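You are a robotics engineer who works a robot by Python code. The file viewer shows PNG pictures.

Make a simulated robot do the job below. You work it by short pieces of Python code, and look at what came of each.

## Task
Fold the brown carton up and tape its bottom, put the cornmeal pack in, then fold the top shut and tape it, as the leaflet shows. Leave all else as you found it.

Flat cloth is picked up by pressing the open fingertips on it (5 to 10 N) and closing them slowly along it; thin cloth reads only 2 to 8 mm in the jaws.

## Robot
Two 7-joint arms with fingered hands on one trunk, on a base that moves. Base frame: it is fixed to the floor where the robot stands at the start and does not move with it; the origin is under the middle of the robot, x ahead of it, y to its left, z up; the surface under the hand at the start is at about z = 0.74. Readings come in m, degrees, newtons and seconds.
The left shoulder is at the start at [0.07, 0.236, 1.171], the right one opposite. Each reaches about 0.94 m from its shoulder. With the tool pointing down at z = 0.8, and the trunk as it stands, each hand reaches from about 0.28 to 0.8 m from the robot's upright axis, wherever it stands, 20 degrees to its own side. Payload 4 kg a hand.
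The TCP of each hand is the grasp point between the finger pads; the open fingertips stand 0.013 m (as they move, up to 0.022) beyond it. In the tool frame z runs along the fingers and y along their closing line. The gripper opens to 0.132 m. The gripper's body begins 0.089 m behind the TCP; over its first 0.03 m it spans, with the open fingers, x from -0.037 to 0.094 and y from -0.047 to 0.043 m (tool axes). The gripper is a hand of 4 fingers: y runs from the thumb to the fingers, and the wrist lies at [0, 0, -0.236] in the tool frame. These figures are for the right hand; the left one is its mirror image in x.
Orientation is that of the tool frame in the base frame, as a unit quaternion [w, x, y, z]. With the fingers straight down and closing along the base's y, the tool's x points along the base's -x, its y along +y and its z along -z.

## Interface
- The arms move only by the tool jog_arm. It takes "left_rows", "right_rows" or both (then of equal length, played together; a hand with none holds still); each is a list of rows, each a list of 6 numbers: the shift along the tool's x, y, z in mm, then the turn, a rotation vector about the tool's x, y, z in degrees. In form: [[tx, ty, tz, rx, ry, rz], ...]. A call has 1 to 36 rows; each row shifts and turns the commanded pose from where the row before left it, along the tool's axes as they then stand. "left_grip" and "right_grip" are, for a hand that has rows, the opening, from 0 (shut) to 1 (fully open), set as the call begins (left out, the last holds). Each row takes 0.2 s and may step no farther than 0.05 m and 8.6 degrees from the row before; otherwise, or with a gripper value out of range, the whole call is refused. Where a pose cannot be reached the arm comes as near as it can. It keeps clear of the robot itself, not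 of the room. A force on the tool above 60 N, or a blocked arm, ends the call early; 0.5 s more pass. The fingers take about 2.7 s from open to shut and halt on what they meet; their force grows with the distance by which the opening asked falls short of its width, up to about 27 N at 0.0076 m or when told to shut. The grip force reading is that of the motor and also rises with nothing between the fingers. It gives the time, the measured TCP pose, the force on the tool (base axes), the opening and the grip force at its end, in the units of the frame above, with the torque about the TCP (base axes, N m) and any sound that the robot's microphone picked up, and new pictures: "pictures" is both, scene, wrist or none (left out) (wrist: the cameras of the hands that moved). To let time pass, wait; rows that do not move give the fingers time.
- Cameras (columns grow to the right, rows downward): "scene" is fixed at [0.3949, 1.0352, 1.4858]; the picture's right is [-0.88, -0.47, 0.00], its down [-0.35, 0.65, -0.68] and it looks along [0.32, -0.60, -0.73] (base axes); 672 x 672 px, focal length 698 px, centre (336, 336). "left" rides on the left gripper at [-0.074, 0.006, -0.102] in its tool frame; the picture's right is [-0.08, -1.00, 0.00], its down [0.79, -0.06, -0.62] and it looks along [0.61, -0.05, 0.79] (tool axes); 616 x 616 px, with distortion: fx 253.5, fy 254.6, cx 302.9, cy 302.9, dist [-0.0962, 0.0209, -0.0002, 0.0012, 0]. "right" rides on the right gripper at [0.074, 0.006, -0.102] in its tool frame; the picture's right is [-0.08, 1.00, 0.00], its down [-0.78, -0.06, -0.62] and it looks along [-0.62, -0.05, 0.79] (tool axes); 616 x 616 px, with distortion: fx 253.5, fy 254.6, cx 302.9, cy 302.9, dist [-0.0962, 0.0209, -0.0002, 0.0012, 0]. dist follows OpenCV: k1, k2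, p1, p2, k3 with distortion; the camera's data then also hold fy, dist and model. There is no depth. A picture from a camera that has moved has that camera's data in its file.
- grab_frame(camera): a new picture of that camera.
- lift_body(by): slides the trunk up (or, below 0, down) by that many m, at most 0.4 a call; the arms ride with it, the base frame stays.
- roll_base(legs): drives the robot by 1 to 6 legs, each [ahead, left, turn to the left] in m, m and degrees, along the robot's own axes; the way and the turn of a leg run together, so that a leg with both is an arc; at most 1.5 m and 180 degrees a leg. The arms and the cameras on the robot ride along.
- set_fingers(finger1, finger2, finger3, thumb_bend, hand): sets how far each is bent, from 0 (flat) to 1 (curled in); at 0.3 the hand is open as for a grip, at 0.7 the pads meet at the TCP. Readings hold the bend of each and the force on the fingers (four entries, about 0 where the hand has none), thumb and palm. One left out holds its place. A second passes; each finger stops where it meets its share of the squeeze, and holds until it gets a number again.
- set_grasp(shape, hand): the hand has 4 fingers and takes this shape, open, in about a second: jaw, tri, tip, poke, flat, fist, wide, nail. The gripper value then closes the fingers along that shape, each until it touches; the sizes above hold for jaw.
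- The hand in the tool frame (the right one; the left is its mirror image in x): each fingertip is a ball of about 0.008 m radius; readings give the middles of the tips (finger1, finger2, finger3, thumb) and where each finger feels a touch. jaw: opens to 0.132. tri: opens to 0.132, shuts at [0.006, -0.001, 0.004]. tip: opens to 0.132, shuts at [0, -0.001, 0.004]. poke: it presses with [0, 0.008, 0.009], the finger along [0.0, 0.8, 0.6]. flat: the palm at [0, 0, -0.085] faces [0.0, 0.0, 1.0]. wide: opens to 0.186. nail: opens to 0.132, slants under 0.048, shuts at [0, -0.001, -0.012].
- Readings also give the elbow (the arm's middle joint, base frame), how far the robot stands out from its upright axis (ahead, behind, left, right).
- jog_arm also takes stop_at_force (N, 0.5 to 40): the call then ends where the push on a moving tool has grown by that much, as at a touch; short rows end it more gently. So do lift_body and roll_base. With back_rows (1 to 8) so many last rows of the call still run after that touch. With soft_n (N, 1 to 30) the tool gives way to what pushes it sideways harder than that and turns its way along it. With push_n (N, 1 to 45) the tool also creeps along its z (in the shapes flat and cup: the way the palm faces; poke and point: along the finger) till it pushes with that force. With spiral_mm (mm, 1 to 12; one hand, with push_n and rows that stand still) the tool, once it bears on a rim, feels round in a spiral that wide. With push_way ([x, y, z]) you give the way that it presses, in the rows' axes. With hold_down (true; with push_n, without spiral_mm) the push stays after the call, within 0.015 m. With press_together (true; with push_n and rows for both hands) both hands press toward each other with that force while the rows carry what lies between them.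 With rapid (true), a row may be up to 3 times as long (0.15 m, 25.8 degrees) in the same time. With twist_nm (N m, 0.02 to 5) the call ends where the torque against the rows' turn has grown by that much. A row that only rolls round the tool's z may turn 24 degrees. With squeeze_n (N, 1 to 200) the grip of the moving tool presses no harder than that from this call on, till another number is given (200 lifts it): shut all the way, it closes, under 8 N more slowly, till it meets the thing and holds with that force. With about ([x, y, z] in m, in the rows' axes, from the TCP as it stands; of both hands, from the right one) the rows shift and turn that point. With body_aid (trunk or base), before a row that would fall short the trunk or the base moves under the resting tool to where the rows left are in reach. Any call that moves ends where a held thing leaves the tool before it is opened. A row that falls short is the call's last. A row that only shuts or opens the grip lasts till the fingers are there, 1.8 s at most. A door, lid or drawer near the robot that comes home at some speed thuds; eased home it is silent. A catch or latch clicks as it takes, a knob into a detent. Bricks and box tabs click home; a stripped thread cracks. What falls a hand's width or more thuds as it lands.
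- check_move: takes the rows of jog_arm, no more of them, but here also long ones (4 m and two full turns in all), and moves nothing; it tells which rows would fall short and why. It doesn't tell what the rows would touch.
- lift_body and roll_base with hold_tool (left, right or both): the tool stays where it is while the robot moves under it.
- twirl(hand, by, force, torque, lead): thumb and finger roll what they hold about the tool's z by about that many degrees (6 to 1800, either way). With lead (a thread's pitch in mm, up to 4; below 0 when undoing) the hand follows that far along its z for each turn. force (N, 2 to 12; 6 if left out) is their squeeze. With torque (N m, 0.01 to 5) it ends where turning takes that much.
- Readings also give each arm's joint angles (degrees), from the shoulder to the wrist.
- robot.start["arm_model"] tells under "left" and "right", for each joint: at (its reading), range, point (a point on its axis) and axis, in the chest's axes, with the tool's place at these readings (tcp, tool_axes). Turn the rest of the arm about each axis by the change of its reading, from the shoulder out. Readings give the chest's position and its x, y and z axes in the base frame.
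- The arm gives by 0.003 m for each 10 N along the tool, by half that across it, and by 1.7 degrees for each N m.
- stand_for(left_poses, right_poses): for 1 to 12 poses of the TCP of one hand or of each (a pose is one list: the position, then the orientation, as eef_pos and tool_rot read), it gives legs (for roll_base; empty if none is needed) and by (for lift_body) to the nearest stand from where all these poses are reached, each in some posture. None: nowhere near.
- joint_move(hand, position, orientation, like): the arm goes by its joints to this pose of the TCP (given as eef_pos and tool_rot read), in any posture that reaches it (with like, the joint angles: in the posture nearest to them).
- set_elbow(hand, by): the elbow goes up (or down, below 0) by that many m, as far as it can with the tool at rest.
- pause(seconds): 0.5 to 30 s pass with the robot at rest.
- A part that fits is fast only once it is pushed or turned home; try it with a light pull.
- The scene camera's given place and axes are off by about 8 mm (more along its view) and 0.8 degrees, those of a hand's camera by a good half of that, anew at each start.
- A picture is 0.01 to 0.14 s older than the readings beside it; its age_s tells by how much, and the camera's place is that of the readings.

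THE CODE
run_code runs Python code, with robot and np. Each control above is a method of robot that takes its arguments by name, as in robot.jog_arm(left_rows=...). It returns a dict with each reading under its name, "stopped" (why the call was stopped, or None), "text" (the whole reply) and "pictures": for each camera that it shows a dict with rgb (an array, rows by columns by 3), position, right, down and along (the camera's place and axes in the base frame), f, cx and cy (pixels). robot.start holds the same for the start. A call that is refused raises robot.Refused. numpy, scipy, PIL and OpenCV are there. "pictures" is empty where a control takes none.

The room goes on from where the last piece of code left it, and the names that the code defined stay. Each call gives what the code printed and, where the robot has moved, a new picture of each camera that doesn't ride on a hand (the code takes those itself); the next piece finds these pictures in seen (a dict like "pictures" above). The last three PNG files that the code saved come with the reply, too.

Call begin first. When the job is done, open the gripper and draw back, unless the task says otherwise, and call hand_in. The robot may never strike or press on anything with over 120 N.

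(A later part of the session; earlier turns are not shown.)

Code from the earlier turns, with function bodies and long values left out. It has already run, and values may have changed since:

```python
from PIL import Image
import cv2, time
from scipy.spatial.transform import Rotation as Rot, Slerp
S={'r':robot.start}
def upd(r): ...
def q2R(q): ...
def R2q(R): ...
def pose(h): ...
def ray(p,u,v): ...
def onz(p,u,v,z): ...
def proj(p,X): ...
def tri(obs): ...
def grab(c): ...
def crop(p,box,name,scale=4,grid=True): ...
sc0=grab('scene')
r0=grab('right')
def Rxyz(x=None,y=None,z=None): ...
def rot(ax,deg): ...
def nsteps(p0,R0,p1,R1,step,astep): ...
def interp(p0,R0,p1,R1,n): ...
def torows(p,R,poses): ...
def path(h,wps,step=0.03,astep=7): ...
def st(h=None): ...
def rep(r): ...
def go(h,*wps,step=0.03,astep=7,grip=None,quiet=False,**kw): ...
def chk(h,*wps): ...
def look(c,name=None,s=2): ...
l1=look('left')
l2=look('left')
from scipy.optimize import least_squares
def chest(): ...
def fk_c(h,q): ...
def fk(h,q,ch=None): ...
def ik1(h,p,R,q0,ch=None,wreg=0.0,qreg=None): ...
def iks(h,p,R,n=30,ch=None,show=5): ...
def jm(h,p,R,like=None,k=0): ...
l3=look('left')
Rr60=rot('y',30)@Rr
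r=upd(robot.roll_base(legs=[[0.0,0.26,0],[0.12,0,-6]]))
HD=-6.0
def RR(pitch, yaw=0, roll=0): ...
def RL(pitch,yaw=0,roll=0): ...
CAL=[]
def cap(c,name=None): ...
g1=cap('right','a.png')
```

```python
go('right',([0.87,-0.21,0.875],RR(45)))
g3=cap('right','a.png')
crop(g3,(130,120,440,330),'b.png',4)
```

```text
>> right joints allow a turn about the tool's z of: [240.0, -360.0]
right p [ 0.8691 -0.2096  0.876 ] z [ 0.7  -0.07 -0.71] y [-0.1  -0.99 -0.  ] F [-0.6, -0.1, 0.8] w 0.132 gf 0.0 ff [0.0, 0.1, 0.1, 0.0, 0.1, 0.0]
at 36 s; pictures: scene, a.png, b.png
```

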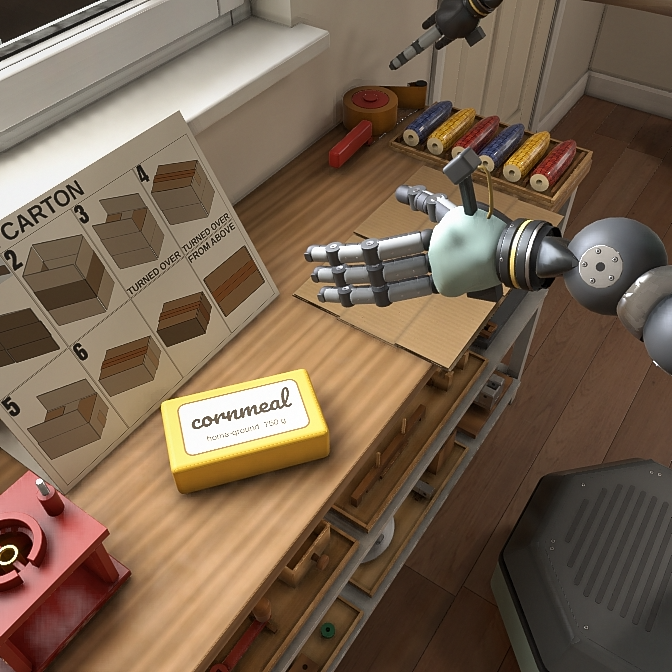

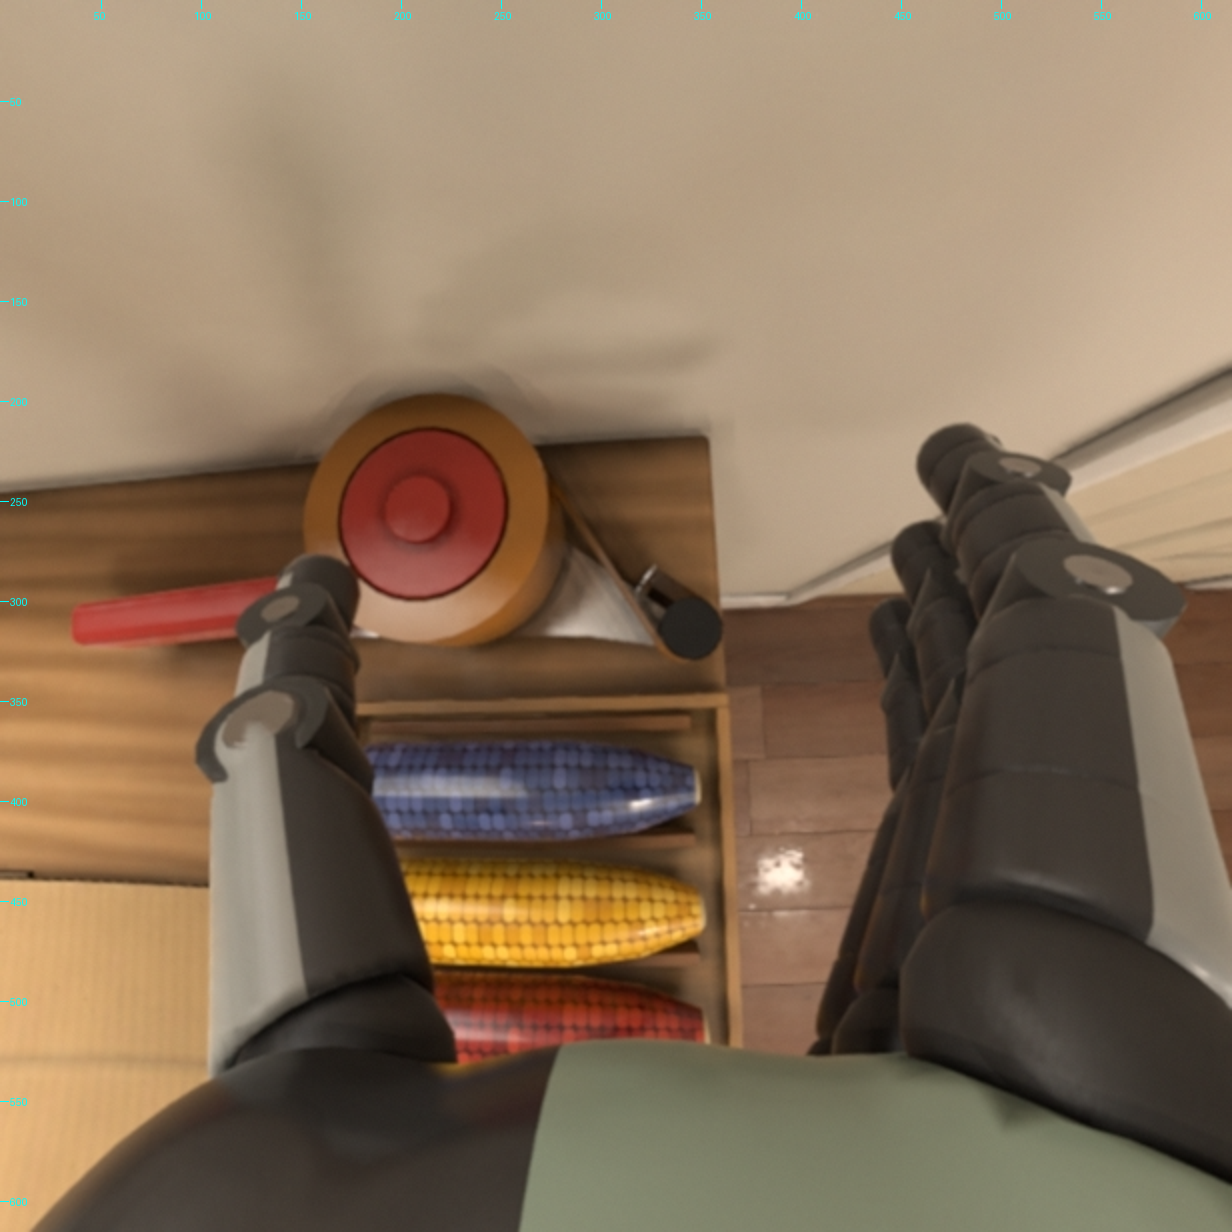

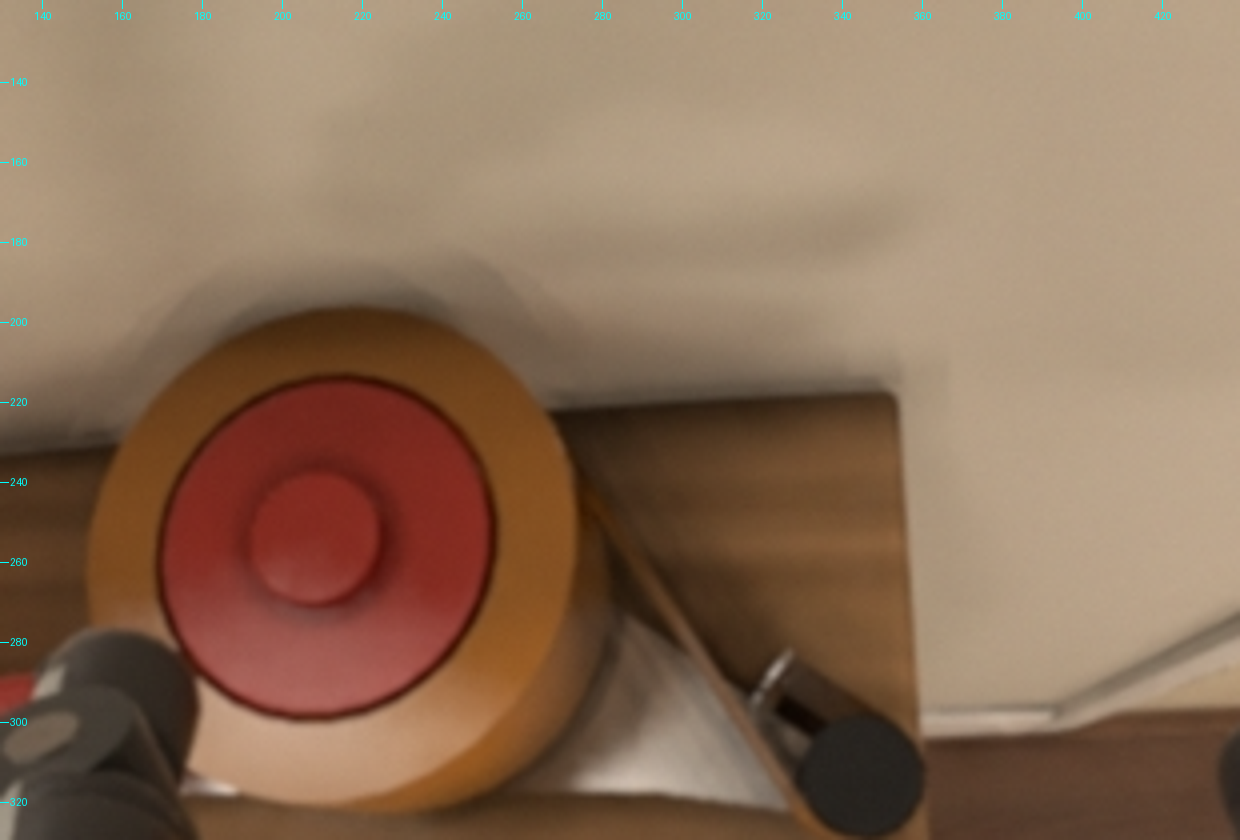

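```python
for p,R in [([0.78,-0.12,0.92],RR(40,0,25)),([0.68,-0.15,0.92],RR(35,25,0)),([0.66,-0.03,0.92],RR(45,-25,0)),([0.62,-0.08,0.93],RR(25,0,-25)),([0.66,0.08,0.95],RR(45,10,0)),([0.66,0.15,0.93],RR(35,25,10))]:
    go('right',(p,R),quiet=True); cap('right')
go('right',([0.62,-0.08,1.0],RR(40)),quiet=True); cap('right')
for p,R in [([0.66,0.58,0.96],RL(25)),([0.74,0.56,0.92],RL(10,5,0)),([0.72,0.64,0.93],RL(25,-15,20)),([0.72,0.48,0.93],RL(25,25,-20)),([0.72,0.56,0.92],RL(50,0,0)),([0.68,0.33,0.96],RL(48,-10,0)),([0.66,0.22,0.97],RL(48,-15,0))]:
    go('left',(p,R),quiet=True); cap('left')
crop(CAL[-1],(0,0,616,616),'a.png',2)
crop(CAL[-2],(0,0,616,616),'b.png',2)
print(len(CAL))
```

```text
>> right joints allow a turn about the tool's z of: [70.0, -360.0]
>> right joints allow a turn about the tool's z of: [60.0, -330.0]
>> right joints allow a turn about the tool's z of: [50.0, -360.0]
>> right joints allow a turn about the tool's z of: [50.0, -290.0]
>> right joints allow a turn about the tool's z of: [120.0, -360.0]
>> right joints allow a turn about the tool's z of: [70.0, -360.0]
>> right joints allow a turn about the tool's z of: [40.0, -360.0]
>> left joints allow a turn about the tool's z of: [320.0, -50.0]
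>> left joints allow a turn about the tool's z of: [310.0, -80.0]
>> left joints allow a turn about the tool's z of: [310.0, -80.0]
>> left joints allow a turn about the tool's z of: [290.0, -50.0]
>> left joints allow a turn about the tool's z of: [360.0, -50.0]
>> left joints allow a turn about the tool's z of: [360.0, -140.0]
>> left joints allow a turn about the tool's z of: [360.0, -120.0]
17
at 66 s; pictures: scene, a.png, b.png
```

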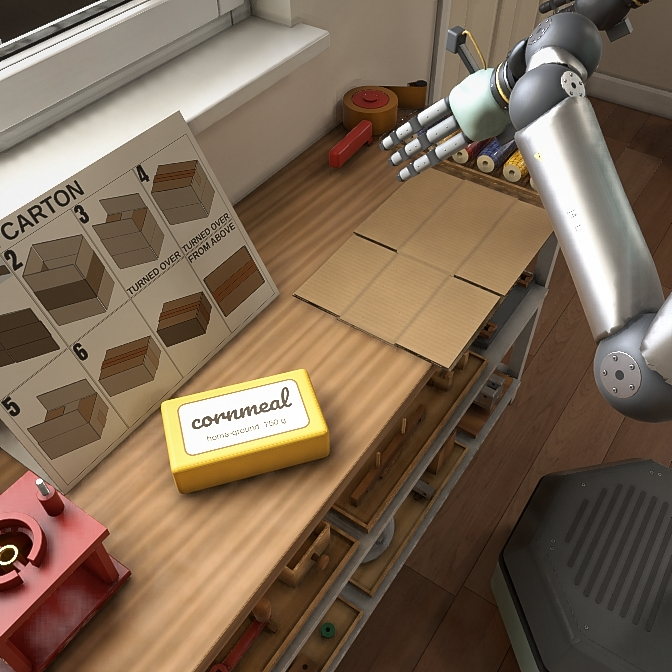

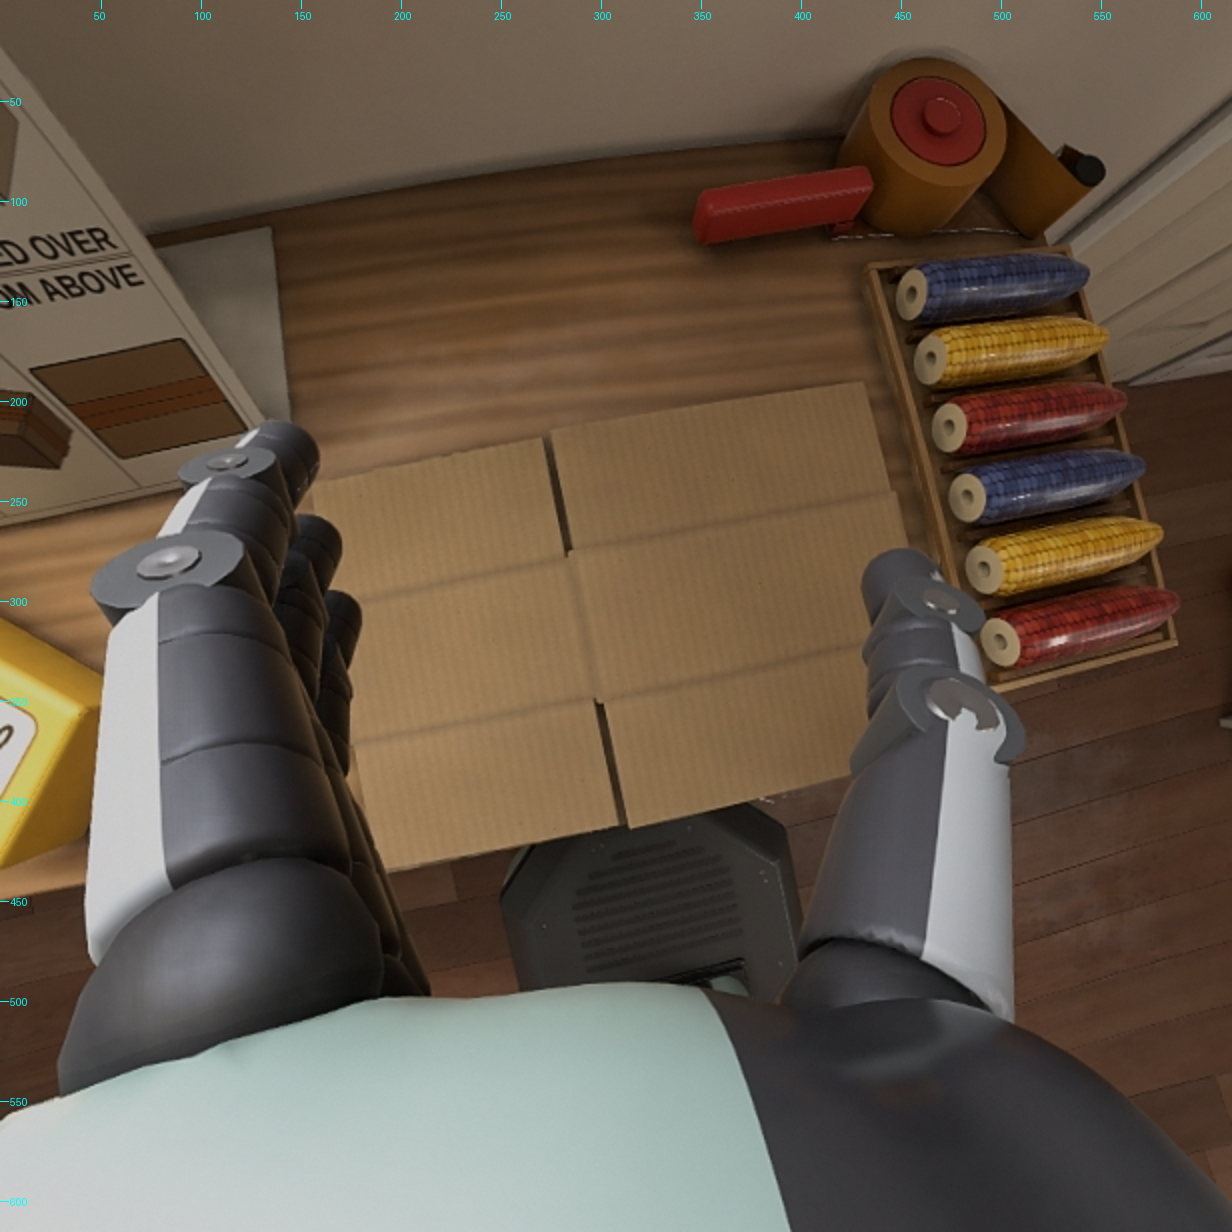

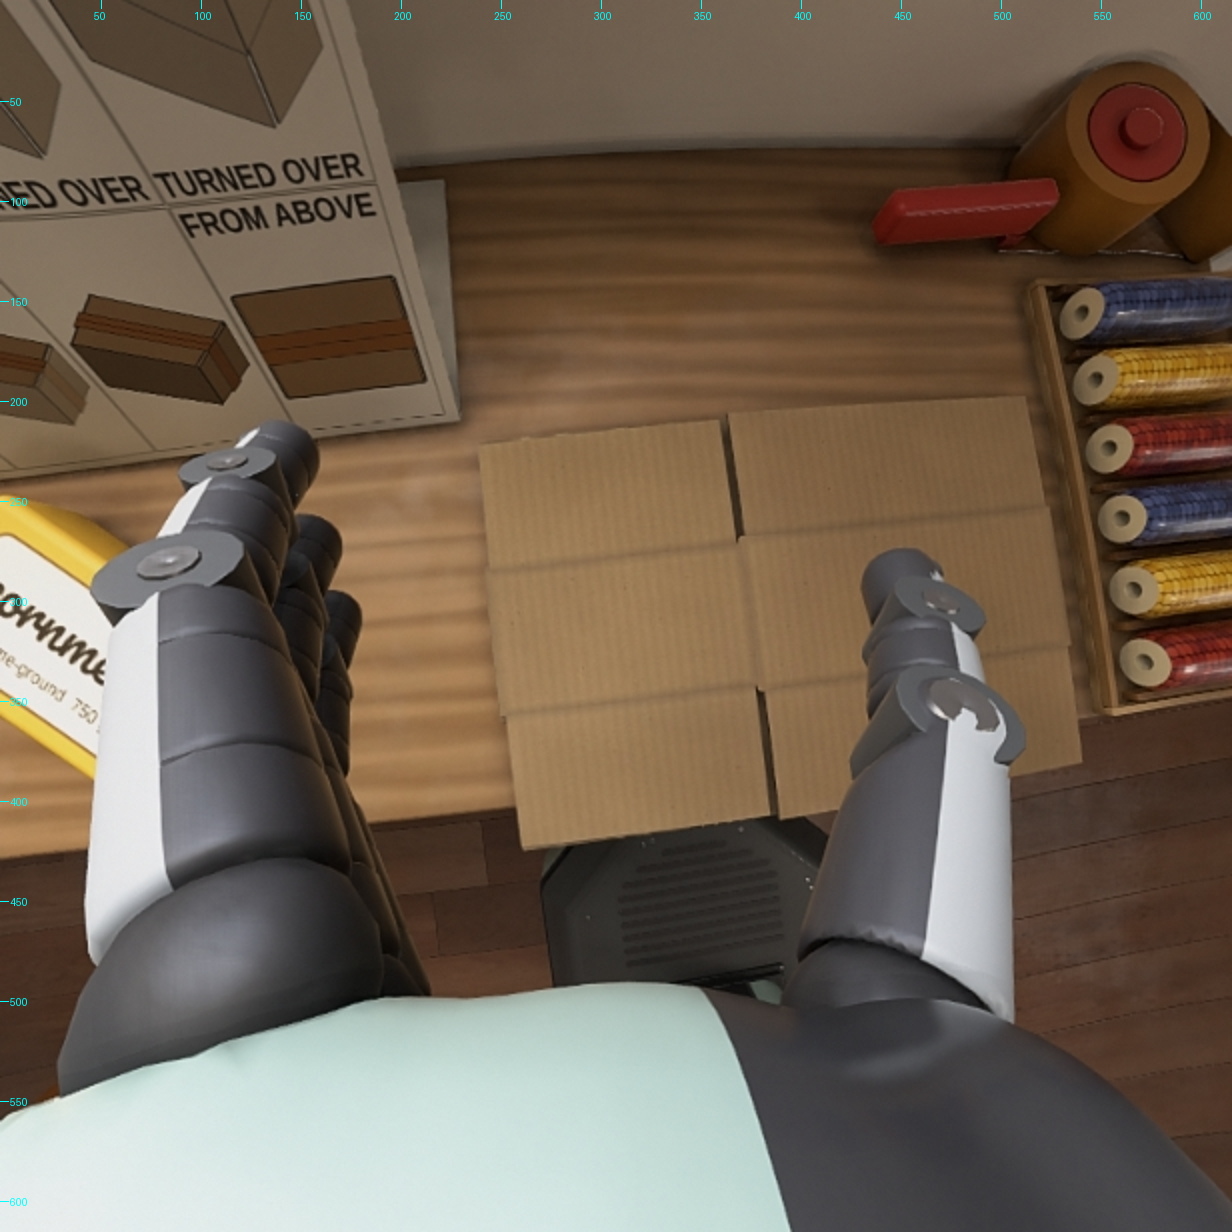

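```python
_rep=rep
def rep(r):
    if r['stopped']: print('STOPPED:',r['stopped'])
    for l in r['text'].split('\n'):
        if 'joints allow' in l: continue
        if not any(l.startswith(a) for a in ('time','left_','right_','trunk travel','robot x','stands out','chest ','at ')): print('>>',l)
sift=cv2.SIFT_create(nfeatures=4000,contrastThreshold=0.015)
def mask(c):
    m=np.full((616,616),255,np.uint8)
    if c=='left':
        polys=[[(20,616),(25,520),(38,470),(40,280),(85,220),(135,203),(165,220),(186,300),(182,390),(220,490),(390,485),(425,320),(428,270),(470,268),(498,305),(520,370),(515,500),(616,580),(616,616)],[(0,616),(0,545),(30,540),(30,616)]]
    else:
        polys=[[(0,616),(100,525),(92,370),(115,300),(140,270),(182,275),(194,390),(232,520),(400,515),(432,360),(430,300),(455,215),(490,205),(540,235),(598,290),(616,470),(616,616)]]
    for p in polys: cv2.fillPoly(m,[np.array(p,np.int32)],0)
    return m
sc0['cam']='scene'
IM=CAL+[sc0]
for p in IM:
    g=cv2.cvtColor(p['rgb'],cv2.COLOR_RGB2GRAY)
    m=mask(p['cam']) if p['cam']!='scene' else np.full(g.shape,255,np.uint8)
    if p['cam']=='scene': m[:,560:]=0
    g2=cv2.resize(g,None,fx=2,fy=2,interpolation=cv2.INTER_CUBIC)
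    kp,de=sift.detectAndCompute(g2,cv2.resize(m,None,fx=2,fy=2))
    uv=(np.array([k.pt for k in kp])-0.25+0.5)/2-0.5
    p['uv']=uv;p['de']=de
    if 'dist' in p:
        K=np.array([[p['f'],0,p['cx']],[0,p['fy'],p['cy']],[0,0,1]])
        xy=cv2.undistortPointsIter(uv.reshape(-1,1,2),K,np.array(p['dist']),None,None,(3,100,1e-9))[:,0]
    else: xy=(uv-[p['cx'],p['cy']])/p['f']
    d=np.c_[xy,np.ones(len(xy))]; p['dc']=d/np.linalg.norm(d,axis=1)[:,None]
    U,_,Vt=np.linalg.svd(np.column_stack([p['right'],p['down'],p['along']])); p['Rc']=U@Vt
bf=cv2.BFMatcher()
M=[]
for i in range(len(IM)):
    for j in range(i+1,len(IM)):
        a,b=IM[i],IM[j]
        ms=[(m.queryIdx,m.trainIdx) for m,n in bf.knnMatch(a['de'],b['de'],k=2) if m.distance<0.75*n.distance]
        if len(ms)<5: continue
        ms=np.array(ms); d1=a['dc'][ms[:,0]]@a['Rc'].T; d2=b['dc'][ms[:,1]]@b['Rc'].T
        t=b['position']-a['position']
        if np.linalg.norm(t)<0.03: continue
        n=np.cross(d1,d2); nn=np.linalg.norm(n,axis=1)
        s1=np.einsum('ij,ij->i',np.cross(t,d2),n)/nn**2; s2=np.einsum('ij,ij->i',np.cross(t,d1),n)/nn**2
        e=np.abs(n@t)/nn; X=a['position']+d1*s1[:,None]
        ok=(s1>0.08)&(s2>0.08)&(s1<1.3)&(e/np.maximum(s1,s2)<0.03)&(X[:,2]>0.7)&(X[:,2]<1.1)&(X[:,0]>0.45)&(X[:,0]<1.15)
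        if ok.sum()>=5: M.append((i,j,ms[ok]))
print([(i,j,len(m)) for i,j,m in M])
ci={'left':0,'right':1,'scene':2}
def camp(p,x):
    k=ci[p['cam']]*6
    return p['position']+p['Rc']@x[k:k+3],p['Rc']@Rot.from_rotvec(x[k+3:k+6]).as_matrix()
def res(x):
    out=[]; cs=[camp(p,x) for p in IM]
    for i,j,ms in M:
        (o1,R1),(o2,R2)=cs[i],cs[j]
        d1=IM[i]['dc'][ms[:,0]]@R1.T; d2=IM[j]['dc'][ms[:,1]]@R2.T; t=o2-o1; t=t/np.linalg.norm(t)
        n1=np.cross(t,d1); n2=np.cross(t,d2)
        e=np.einsum('ij,ij->i',n1,d2)/np.sqrt((n1**2).sum(1)/IM[j]['f']**2+(n2**2).sum(1)/IM[i]['f']**2)
        out.append(e*min(1,np.sqrt(60/len(ms))))
    pr=x/np.array([.005]*3+[.01]*3+[.005]*3+[.01]*3+[.01]*3+[.015]*3)*0.5
    return np.r_[np.concatenate(out),pr]
x0=np.zeros(18); print(np.median(np.abs(res(x0))))
s=least_squares(res,x0,loss='soft_l1',f_scale=0.5); s=least_squares(res,s.x,loss='cauchy',f_scale=0.4)
print(np.median(np.abs(res(s.x)))); print(s.x.reshape(3,6)*[1000,1000,1000,57.3,57.3,57.3])
cov=np.linalg.inv(s.jac.T@s.jac)*0.25; print(np.sqrt(np.diag(cov)).reshape(3,6)*[1000,1000,1000,57.3,57.3,57.3])
XC=s.x
```

```text
[(0, 1, 92), (0, 2, 13), (0, 3, 135), (0, 4, 30), (0, 5, 23), (0, 6, 8), (0, 7, 7), (0, 8, 13), (0, 9, 18), (0, 15, 6), (0, 16, 6), (1, 2, 19), (1, 3, 51), (1, 4, 5), (1, 5, 8), (1, 6, 6), (1, 7, 11), (1, 8, 13), (1, 9, 5), (2, 3, 11), (3, 4, 27), (3, 5, 20), (3, 6, 6), (3, 7, 14), (3, 8, 11), (3, 9, 25), (3, 16, 8), (4, 5, 49), (4, 6, 40), (4, 7, 36), (4, 8, 27), (4, 9, 96), (4, 14, 7), (4, 15, 8), (4, 16, 6), (4, 17, 6), (5, 6, 70), (5, 7, 78), (5, 8, 33), (5, 9, 128), (5, 15, 16), (5, 16, 23), (6, 7, 19), (6, 8, 11), (6, 9, 121), (6, 13, 6), (6, 15, 9), (6, 16, 10), (7, 8, 95), (7, 9, 61), (7, 10, 6), (7, 14, 7), (7, 15, 20), (7, 16, 27), (7, 17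, 7), (8, 9, 24), (8, 10, 14), (8, 11, 5), (8, 13, 11), (8, 14, 15), (8, 15, 30), (8, 16, 29), (9, 15, 10), (9, 16, 6), (10, 11, 414), (10, 12, 406), (10, 13, 375), (10, 14, 211), (10, 15, 64), (10, 16, 16), (10, 17, 172), (11, 12, 421), (11, 13, 341), (11, 14, 156), (11, 15, 61), (11, 16, 18), (11, 17, 210), (12, 13, 270), (12, 14, 256), (12, 15, 61), (12, 16, 19), (12, 17, 229), (13, 14, 189), (13, 15, 82), (13, 16, 22), (13, 17, 109), (14, 15, 91), (14, 16, 21), (14, 17, 99), (15, 16, 267), (15, 17, 32), (16, 17, 13)]
0.5415902566090218
0.18637077237981603
[[ 0.5312  1.4033  2.5157 -0.7203  0.31    0.19  ]
 [-1.2778  4.8967 10.2056  0.4273 -0.3427 -0.4249]
 [11.8398 -5.2974  1.859  -0.2662  0.0626  0.0508]]
[[0.2422 0.2749 0.1875 0.0479 0.036  0.0235]
 [0.3303 0.338  0.2694 0.0531 0.0459 0.0244]
 [1.5177 2.3001 1.6306 0.1253 0.0913 0.0912]]
at 66 s; pictures: none, as the robot has not moved
```

```python
def fix(p,c):
    if p.get('fixed'): return p
    p['cam']=c
    U,_,Vt=np.linalg.svd(np.column_stack([p['right'],p['down'],p['along']])); p['Rc']=U@Vt
    o,R=camp(p,XC); p['position']=o; p['right'],p['down'],p['along']=R.T; p['fixed']=True; return p
for p in IM: fix(p,p['cam'])
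for p in (l1,l2,l3): fix(p,'left')
fix(r0,'right')
def grab(c):
    p=fix(robot.grab_frame(camera=c)['pictures'][c],c)
    if c!='scene': p['tp'],p['tR']=pose(c)
    return p
a,b=CAL[-1],CAL[-2]
P={}
for n,o in dict(
 slotback=[(a,271.5,217.5),(b,360,210),(sc0,353,233)],
 slotbackin=[(a,284,277),(b,370,270),(sc0,396.5,251)],
 slotfrontin=[(a,299.5,350),(b,380,344),(sc0,454,275)],
 slotfront=[(a,314.5,413.5),(b,389,409),(sc0,504,294.5)],
 D=[(a,431,190.5),(b,512,197.5),(sc0,423,164.5),(g1,249,430),(g2,231,432)],
 A=[(b,239,221.5),(sc0,293,294)],
 B=[(b,261,424.5),(sc0,448.5,367)],
 C=[(b,540.5,381),(sc0,563,216)],
 rollc=[(a,471,58),(b,572,63.5),(g1,327.5,262),(g2,313,242),(g3,208.5,254),(sc0,370,96.5)],
 roller=[(a,545,85),(g1,430,297),(g3,344.5,313.5),(sc0,421,83)],
 blade=[(a,532,73),(g1,414,282),(g2,418,266.5),(g3,326.5,283)],
 traycorner=[(a,432,131),(b,513,140),(g1,281,343),(g2,262,336.5)],
 benchcorner=[(g1,413,259),(g2,417,226),(g3,353,218)],
 leaflet=[(b,230,210),(sc0,279,294)],
).items():
    X,e=tri(o);P[n]=X;print(n,X,e)
print('L+W',np.linalg.norm(P['A']-P['D']),np.linalg.norm(P['B']-P['C']),'tot',np.linalg.norm(P['A']-P['B']),np.linalg.norm(P['C']-P['D']))
print('H',np.linalg.norm(P['slotbackin']-P['slotfrontin']),'flap',np.linalg.norm(P['slotbackin']-P['slotback']),np.linalg.norm(P['slotfront']-P['slotfrontin']))
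print(np.degrees(np.arctan2(*(P['A']-P['D'])[:2])))
for u,v,im in [(120,412,b),(250,404,b),(10,428,b),(555,357,b)]: print('edge',onz(im,u,v,0.74))
for u,v,im in [(432,364,sc0),(195,670,sc0)]: print('edge',onz(im,u,v,0.74))
for u,v,im in [(260,77,b),(400,73,b),(20,281,g1)]: print('back',onz(im,u,v,0.74))
```

```text
slotback [0.7878 0.2121 0.7559] [0.001, 0.002, 0.0011]
slotbackin [0.7047 0.2203 0.7571] [0.0006, 0.0014, 0.0013]
slotfrontin [0.6052 0.2295 0.7553] [0.001, 0.0008, 0.0016]
slotfront [0.5205 0.2375 0.7583] [0.0009, 0.0013, 0.0005]
Traceback (most recent call last):
  File "code18", line 32, in <module>
    X,e=tri(o);P[n]=X;print(n,X,e)
        ~~~^^^
  File "code2", line 36, in tri
    rs=[ray(*o) for o in obs]
        ~~~^^^^
  File "code2", line 19, in ray
    x=(u-p['cx'])/p['f']; y=(v-p['cy'])/p['f']
         ~^^^^^^
IndexError: only integers, slices (`:`), ellipsis (`...`), numpy.newaxis (`None`) and integer or boolean arrays are valid indices
at 66 s; pictures: none, as the robot has not moved
```

```python
g1,g2,g3=CAL[:3]
for n,o in dict(
 D=[(a,431,190.5),(b,512,197.5),(sc0,423,164.5),(g1,249,430),(g2,231,432)],
 A=[(b,239,221.5),(sc0,293,294)],
 B=[(b,261,424.5),(sc0,448.5,367)],
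 C=[(b,540.5,381),(sc0,563,216)],
 rollc=[(a,471,58),(b,572,63.5),(g1,327.5,262),(g2,313,242),(g3,208.5,254),(sc0,370,96.5)],
 roller=[(a,545,85),(g1,430,297),(g3,344.5,313.5),(sc0,421,83)],
 blade=[(a,532,73),(g1,414,282),(g2,418,266.5),(g3,326.5,283)],
 traycorner=[(a,432,131),(b,513,140),(g1,281,343),(g2,262,336.5)],
 benchcorner=[(g1,413,259),(g2,417,226),(g3,353,218)],
 leaflet=[(b,230,210),(sc0,279,294)],
).items():
    X,e=tri(o);P[n]=X;print(n,X,e)
print('L+W',np.linalg.norm(P['A']-P['D']),np.linalg.norm(P['B']-P['C']),'tot',np.linalg.norm(P['A']-P['B']),np.linalg.norm(P['C']-P['D']))
print('H',np.linalg.norm(P['slotbackin']-P['slotfrontin']),'flap',np.linalg.norm(P['slotbackin']-P['slotback']),np.linalg.norm(P['slotfront']-P['slotfrontin']))
print(np.degrees(np.arctan2(*(P['A']-P['D'])[:2])))
for u,v,im in [(120,412,b),(250,404,b),(10,428,b),(555,357,b)]: print('edge',onz(im,u,v,0.74))
for u,v,im in [(432,364,sc0),(195,670,sc0)]: print('edge',onz(im,u,v,0.74))
for u,v,im in [(260,77,b),(400,73,b),(20,281,g1)]: print('back',onz(im,u,v,0.74))
crop(CAL[14],(0,0,616,616),'a.png',2)
crop(b,(400,10,616,150),'b.png',6)
```

```text
D [ 0.7649 -0.0269  0.7547] [0.0004, 0.0008, 0.0015, 0.0003, 0.0007]
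A [0.8075 0.376  0.7474] [0.0001, 0.0001]
B [0.5416 0.4053 0.7537] [0.0003, 0.0003]
C [0.4947 0.0095 0.7605] [0.0001, 0.0001]
rollc [ 0.9257 -0.1319  0.7988] [0.0002, 0.0005, 0.0009, 0.0016, 0.0013, 0.0027]
roller [ 0.861  -0.2314  0.7984] [0.001, 0.001, 0.0012, 0.0013]
blade [ 0.8851 -0.2226  0.7955] [0.0005, 0.0004, 0.0005, 0.0007]
traycorner [ 0.8548 -0.0654  0.752 ] [0.0027, 0.0024, 0.0006, 0.0028]
benchcorner [ 0.96   -0.2643  0.741 ] [0.0008, 0.0009, 0.0002]
leaflet [0.8269 0.3849 0.746 ] [0.0004, 0.0004]
L+W 0.4052255052214255 0.39863908008269267 tot 0.2675248007652763 0.27272008131531217
H 0.0999088484285842 flap 0.08358955765541841 0.08513003230636383
6.027359775856323
edge [0.5936 0.5922 0.74  ]
edge [0.5663 0.4158 0.74  ]
edge [0.6047 0.7512 0.74  ]
edge [ 0.512  -0.0464  0.74  ]
edge [0.5674 0.3998 0.74  ]
edge [0.6211 0.8889 0.74  ]
back [1.0296 0.3024 0.74  ]
back [1.0022 0.0829 0.74  ]
back [1.0393 0.3939 0.74  ]
at 66 s; pictures: a.png, b.png
```

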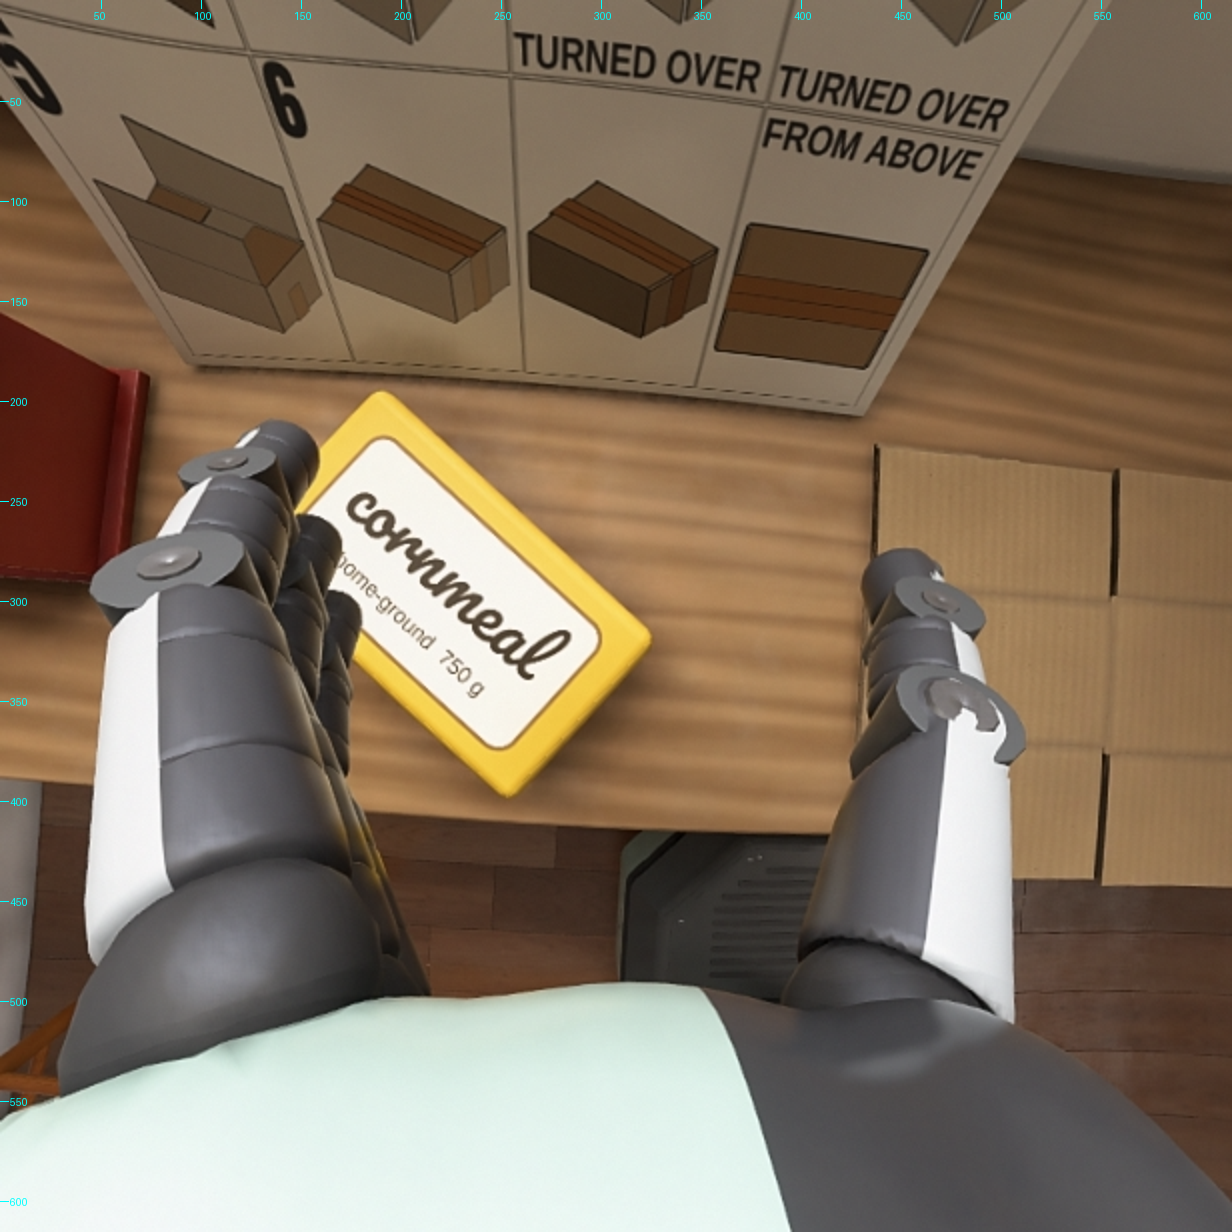

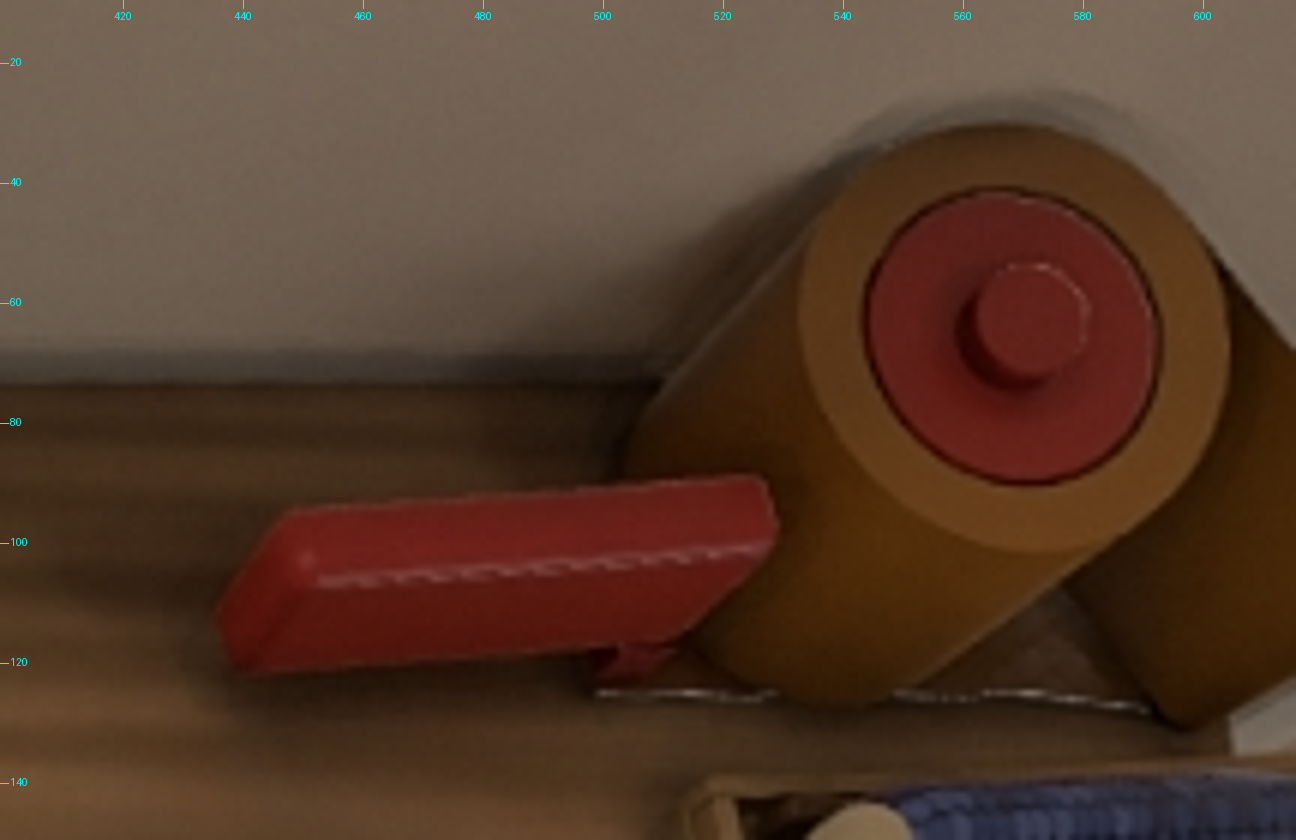

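```python
HD=-6.63; RB=rot('z',HD); OB=np.array([0.5175,0,0])
def W(u,v=None,z=None):
    if v is None: u,v,z=u
    return OB+RB@np.array([u,v,z],float)
def Bc(p): return RB.T@(np.array(p)-OB)
def st(h=None):
    r=S['r']
    for k in ([h] if h else ['left','right']):
        p,R=pose(k); R=RB.T@R
        print(k,'B',Bc(p),'z',R[:,2].round(2),'y',R[:,1].round(2),'F',(RB.T@r[k+'_ft_force']).round(1),'w',r[k+'_grip_width'],'gf',r[k+'_grip_force'],'ff',r[k+'_finger forces'])
def tips(h):
    p,R=pose(h); return np.array([Bc(p+R@np.array(t)) for t in S['r'][h+'_fingertips']])
def shape(h,s):
    r=upd(robot.set_grasp(shape=s,hand=h)); rep(r); return r
def fingers(h,f1=None,f2=None,f3=None,th=None):
    a={k:v for k,v in dict(finger1=f1,finger2=f2,finger3=f3,thumb_bend=th).items() if v is not None}
    r=upd(robot.set_fingers(hand=h,**a)); rep(r); return r
go('left',(W(0.06,0.50,1.0),RL(20,0)))
# right hand in front of the left camera, seen from its side
go('right',(W(0.15,0.20,0.98),RR(30,40)),(W(0.17,0.42,0.93),RR(20,75)))
ims=[]
for s in ['jaw','flat','wide','poke','nail','tip','tri','fist']:
    r=shape('right',s); print(s,r['right_bend'],r['right_fingertips'])
    ims.append(grab('left')['rgb'])
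shape('right','jaw')
Image.fromarray(np.vstack([np.hstack([i[100:450,150:616] for i in ims[k:k+4]]) for k in (0,4)])).save('a.png')
```

```text
left B [0.0595 0.5014 1.0015] z [ 0.94 -0.   -0.34] y [0. 1. 0.] F [-0.2 -0.3 -0.7] w 0.132 gf 0.1 ff [0.1, 0.1, 0.1, 0.0, 0.0, 0.0]
right B [0.1708 0.4199 0.9291] z [ 0.24  0.91 -0.35] y [ 0.97 -0.26 -0.  ] F [-0.7  0.7 -0.2] w 0.132 gf 0.0 ff [0.1, 0.0, 0.0, 0.0, 0.0, 0.0]
jaw [0.3, 0.3, 0.3, 0.3] [[0.0223, 0.0737, 0.0044], [0.0005, 0.0746, 0.0051], [-0.0231, 0.0746, 0.0051], [-0.0006, -0.0754, 0.0042]]
flat [0.61, 0.52, 0.61, 0.26] [[0.0228, 0.0147, 0.0147], [-0.0002, 0.0302, 0.0172], [-0.0229, 0.0148, 0.0147], [0.0003, 0.0185, 0.0035]]
wide [0.07, 0.05, 0.07, 0.0] [[0.0236, 0.0978, -0.0088], [0.0005, 0.0996, -0.0098], [-0.0224, 0.0976, -0.0086], [-0.0002, -0.0914, -0.0076]]
poke [0.81, 0.8, 0.81, 0.33] [[0.0235, 0.0098, -0.0318], [0.0, 0.0103, -0.0312], [-0.0227, 0.0102, -0.0323], [-0.0003, 0.0028, 0.004]]
nail [0.05, 0.32, 0.06, 0.3] [[0.0227, 0.0989, -0.0094], [-0.0006, 0.0706, 0.0064], [-0.0224, 0.0988, -0.0082], [0.0, -0.0725, 0.0053]]
tip [0.02, 0.3, 0.01, 0.29] [[0.0231, 0.1004, -0.0097], [-0.0001, 0.074, 0.0051], [-0.0226, 0.102, -0.0117], [0.0, -0.075, 0.0043]]
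tri [0.29, 0.3, 0.01, 0.29] [[0.0231, 0.0746, 0.0051], [-0.0001, 0.074, 0.0051], [-0.0226, 0.102, -0.0117], [0.0004, -0.0756, 0.0044]]
fist [1.0, 0.71, 1.0, 0.36] [[0.0231, -0.0392, -0.0983], [-0.0004, 0.0014, 0.0083], [-0.023, -0.0389, -0.1021], [0.0, -0.0072, 0.0027]]
at 83 s; pictures: scene, a.png
```

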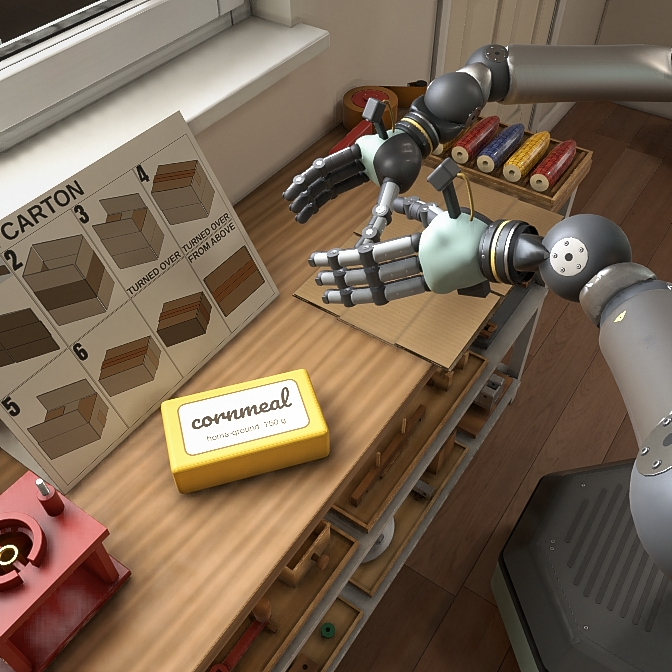

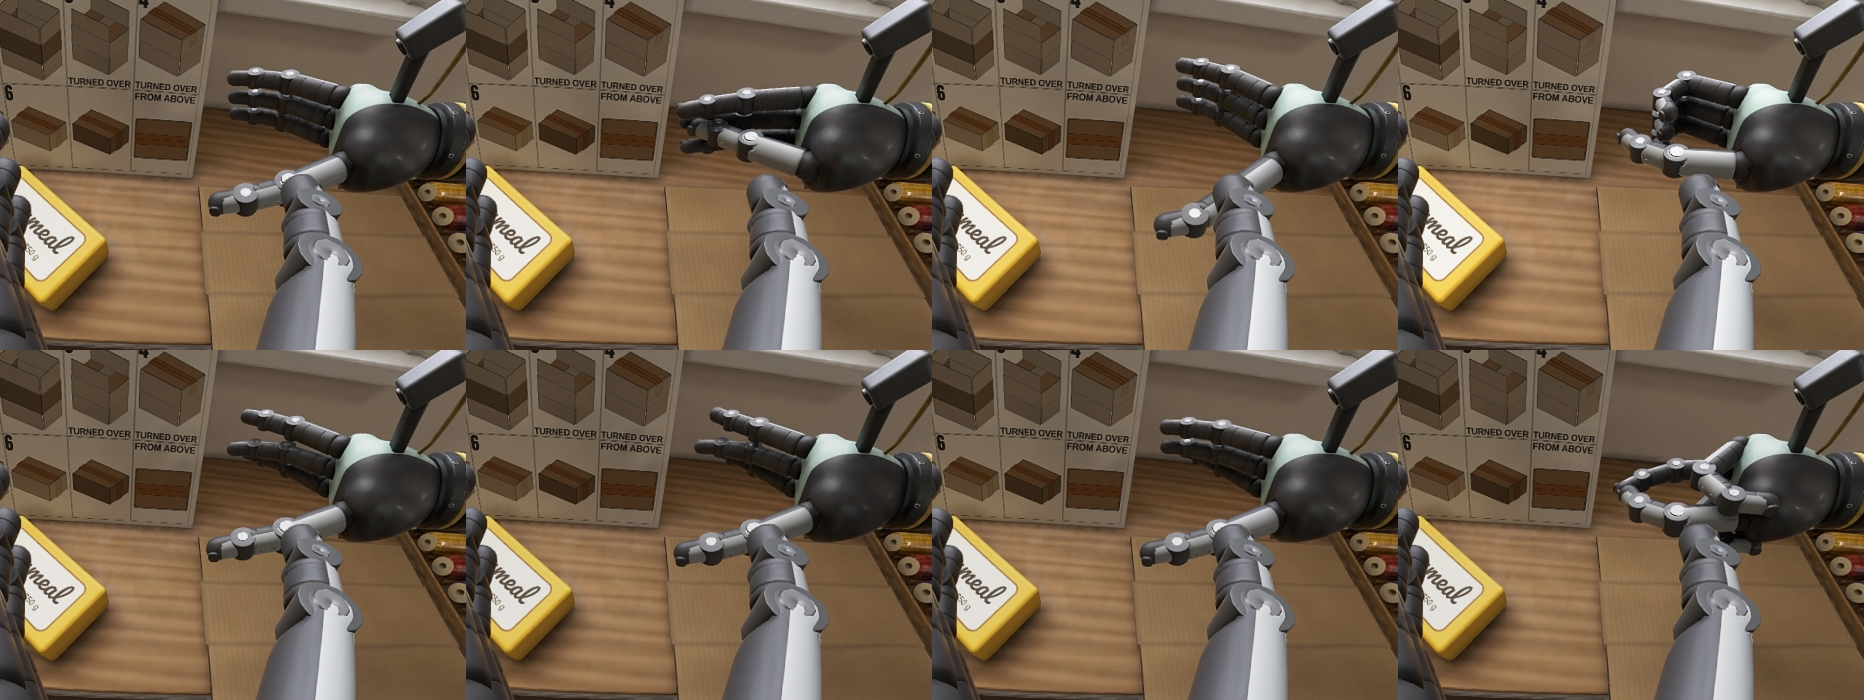

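```python
go('right',(W(0.12,0.15,0.99),RR(30,20)),(W(0.10,-0.02,1.0),RR(35,0)),quiet=True)
pp=sc0['position']+0.55*sc0['along']; print(Bc(pp))
Rv=Rxyz(x=sc0['along'],z=RB@[1,0.1,0])
go('left',(pp+0.05*Rv[:,2],Rv))
ims=[]
for f,t in [(0,0),(0.3,0.3),(0.5,0.5),(0.7,0.7),(0.55,0),(0.7,0),(0.8,0),(0.9,0),(1,0),(0,0.85),(0,1.0)]:
    if t>0.8: fingers('left',f,f,f)
    fingers('left',f,f,f,t); r=upd(robot.pause(seconds=1.5)); print(f,t,r['left_bend'],r['left_fingertips'][1],r['left_fingertips'][3])
    ims.append(grab('scene')['rgb'])
shape('left','jaw'); shape('left','flat'); r=upd(robot.pause(seconds=1.5)); print(r['left_fingertips']); ims.append(grab('scene')['rgb'])
shape('left','jaw')
Image.fromarray(np.vstack([np.hstack([i[170:500,200:620] for i in ims[k:k+4]]) for k in (0,4,8)])).save('a.png')
```

```text
[-0.0358  0.6965  1.0838]
left B [0.0142 0.7003 1.0848] z [ 1.    0.1  -0.01] y [-0.08  0.78 -0.63] F [-0.5 -0.3  0.1] w 0.132 gf 0.1 ff [0.1, 0.1, 0.0, 0.1, 0.0, 0.0]
0 0 [0.0, 0.0, 0.0, 0.0] [-0.0005, 0.1045, -0.0128] [0.0005, -0.0946, -0.0088]
0.3 0.3 [0.3, 0.3, 0.3, 0.29] [0.0003, 0.0739, 0.0053] [-0.0004, -0.0755, 0.0032]
0.5 0.5 [0.5, 0.5, 0.5, 0.5] [-0.0003, 0.0409, 0.0044] [-0.0004, -0.043, 0.0035]
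0.7 0.7 [0.7, 0.7, 0.7, 0.69] [0.0005, 0.0081, 0.0054] [0.0002, -0.0104, 0.0029]
0.55 0 [0.55, 0.55, 0.55, 0.23] [-0.0002, 0.0313, 0.005] [0.0002, -0.0995, -0.0113]
0.7 0 [0.7, 0.7, 0.7, 0.29] [0.0005, 0.0081, 0.005] [0.0001, -0.0988, -0.0108]
0.8 0 [0.8, 0.8, 0.8, 0.3] [0.0, -0.0077, -0.0077] [0.0002, -0.0986, -0.0097]
0.9 0 [0.9, 0.9, 0.9, 0.0] [-0.0001, -0.0182, -0.0262] [0.0002, -0.0933, -0.0081]
1 0 [1.0, 1.0, 1.0, 0.0] [-0.0003, -0.0218, -0.0439] [0.0002, -0.0933, -0.0081]
0 0.85 [0.17, 0.17, 0.17, 0.89] [0.0001, 0.0873, -0.0043] [0.0003, 0.0145, -0.0161]
0 1.0 [0.0, 0.0, 0.0, 1.0] [0.0005, 0.1027, -0.0129] [0.0, 0.0227, -0.0444]
[[-0.0232, 0.0094, 0.0137], [0.0004, 0.0308, 0.017], [0.0235, 0.0088, 0.0139], [0.0007, 0.0196, 0.0014]]
at 128 s; pictures: scene, a.png
```

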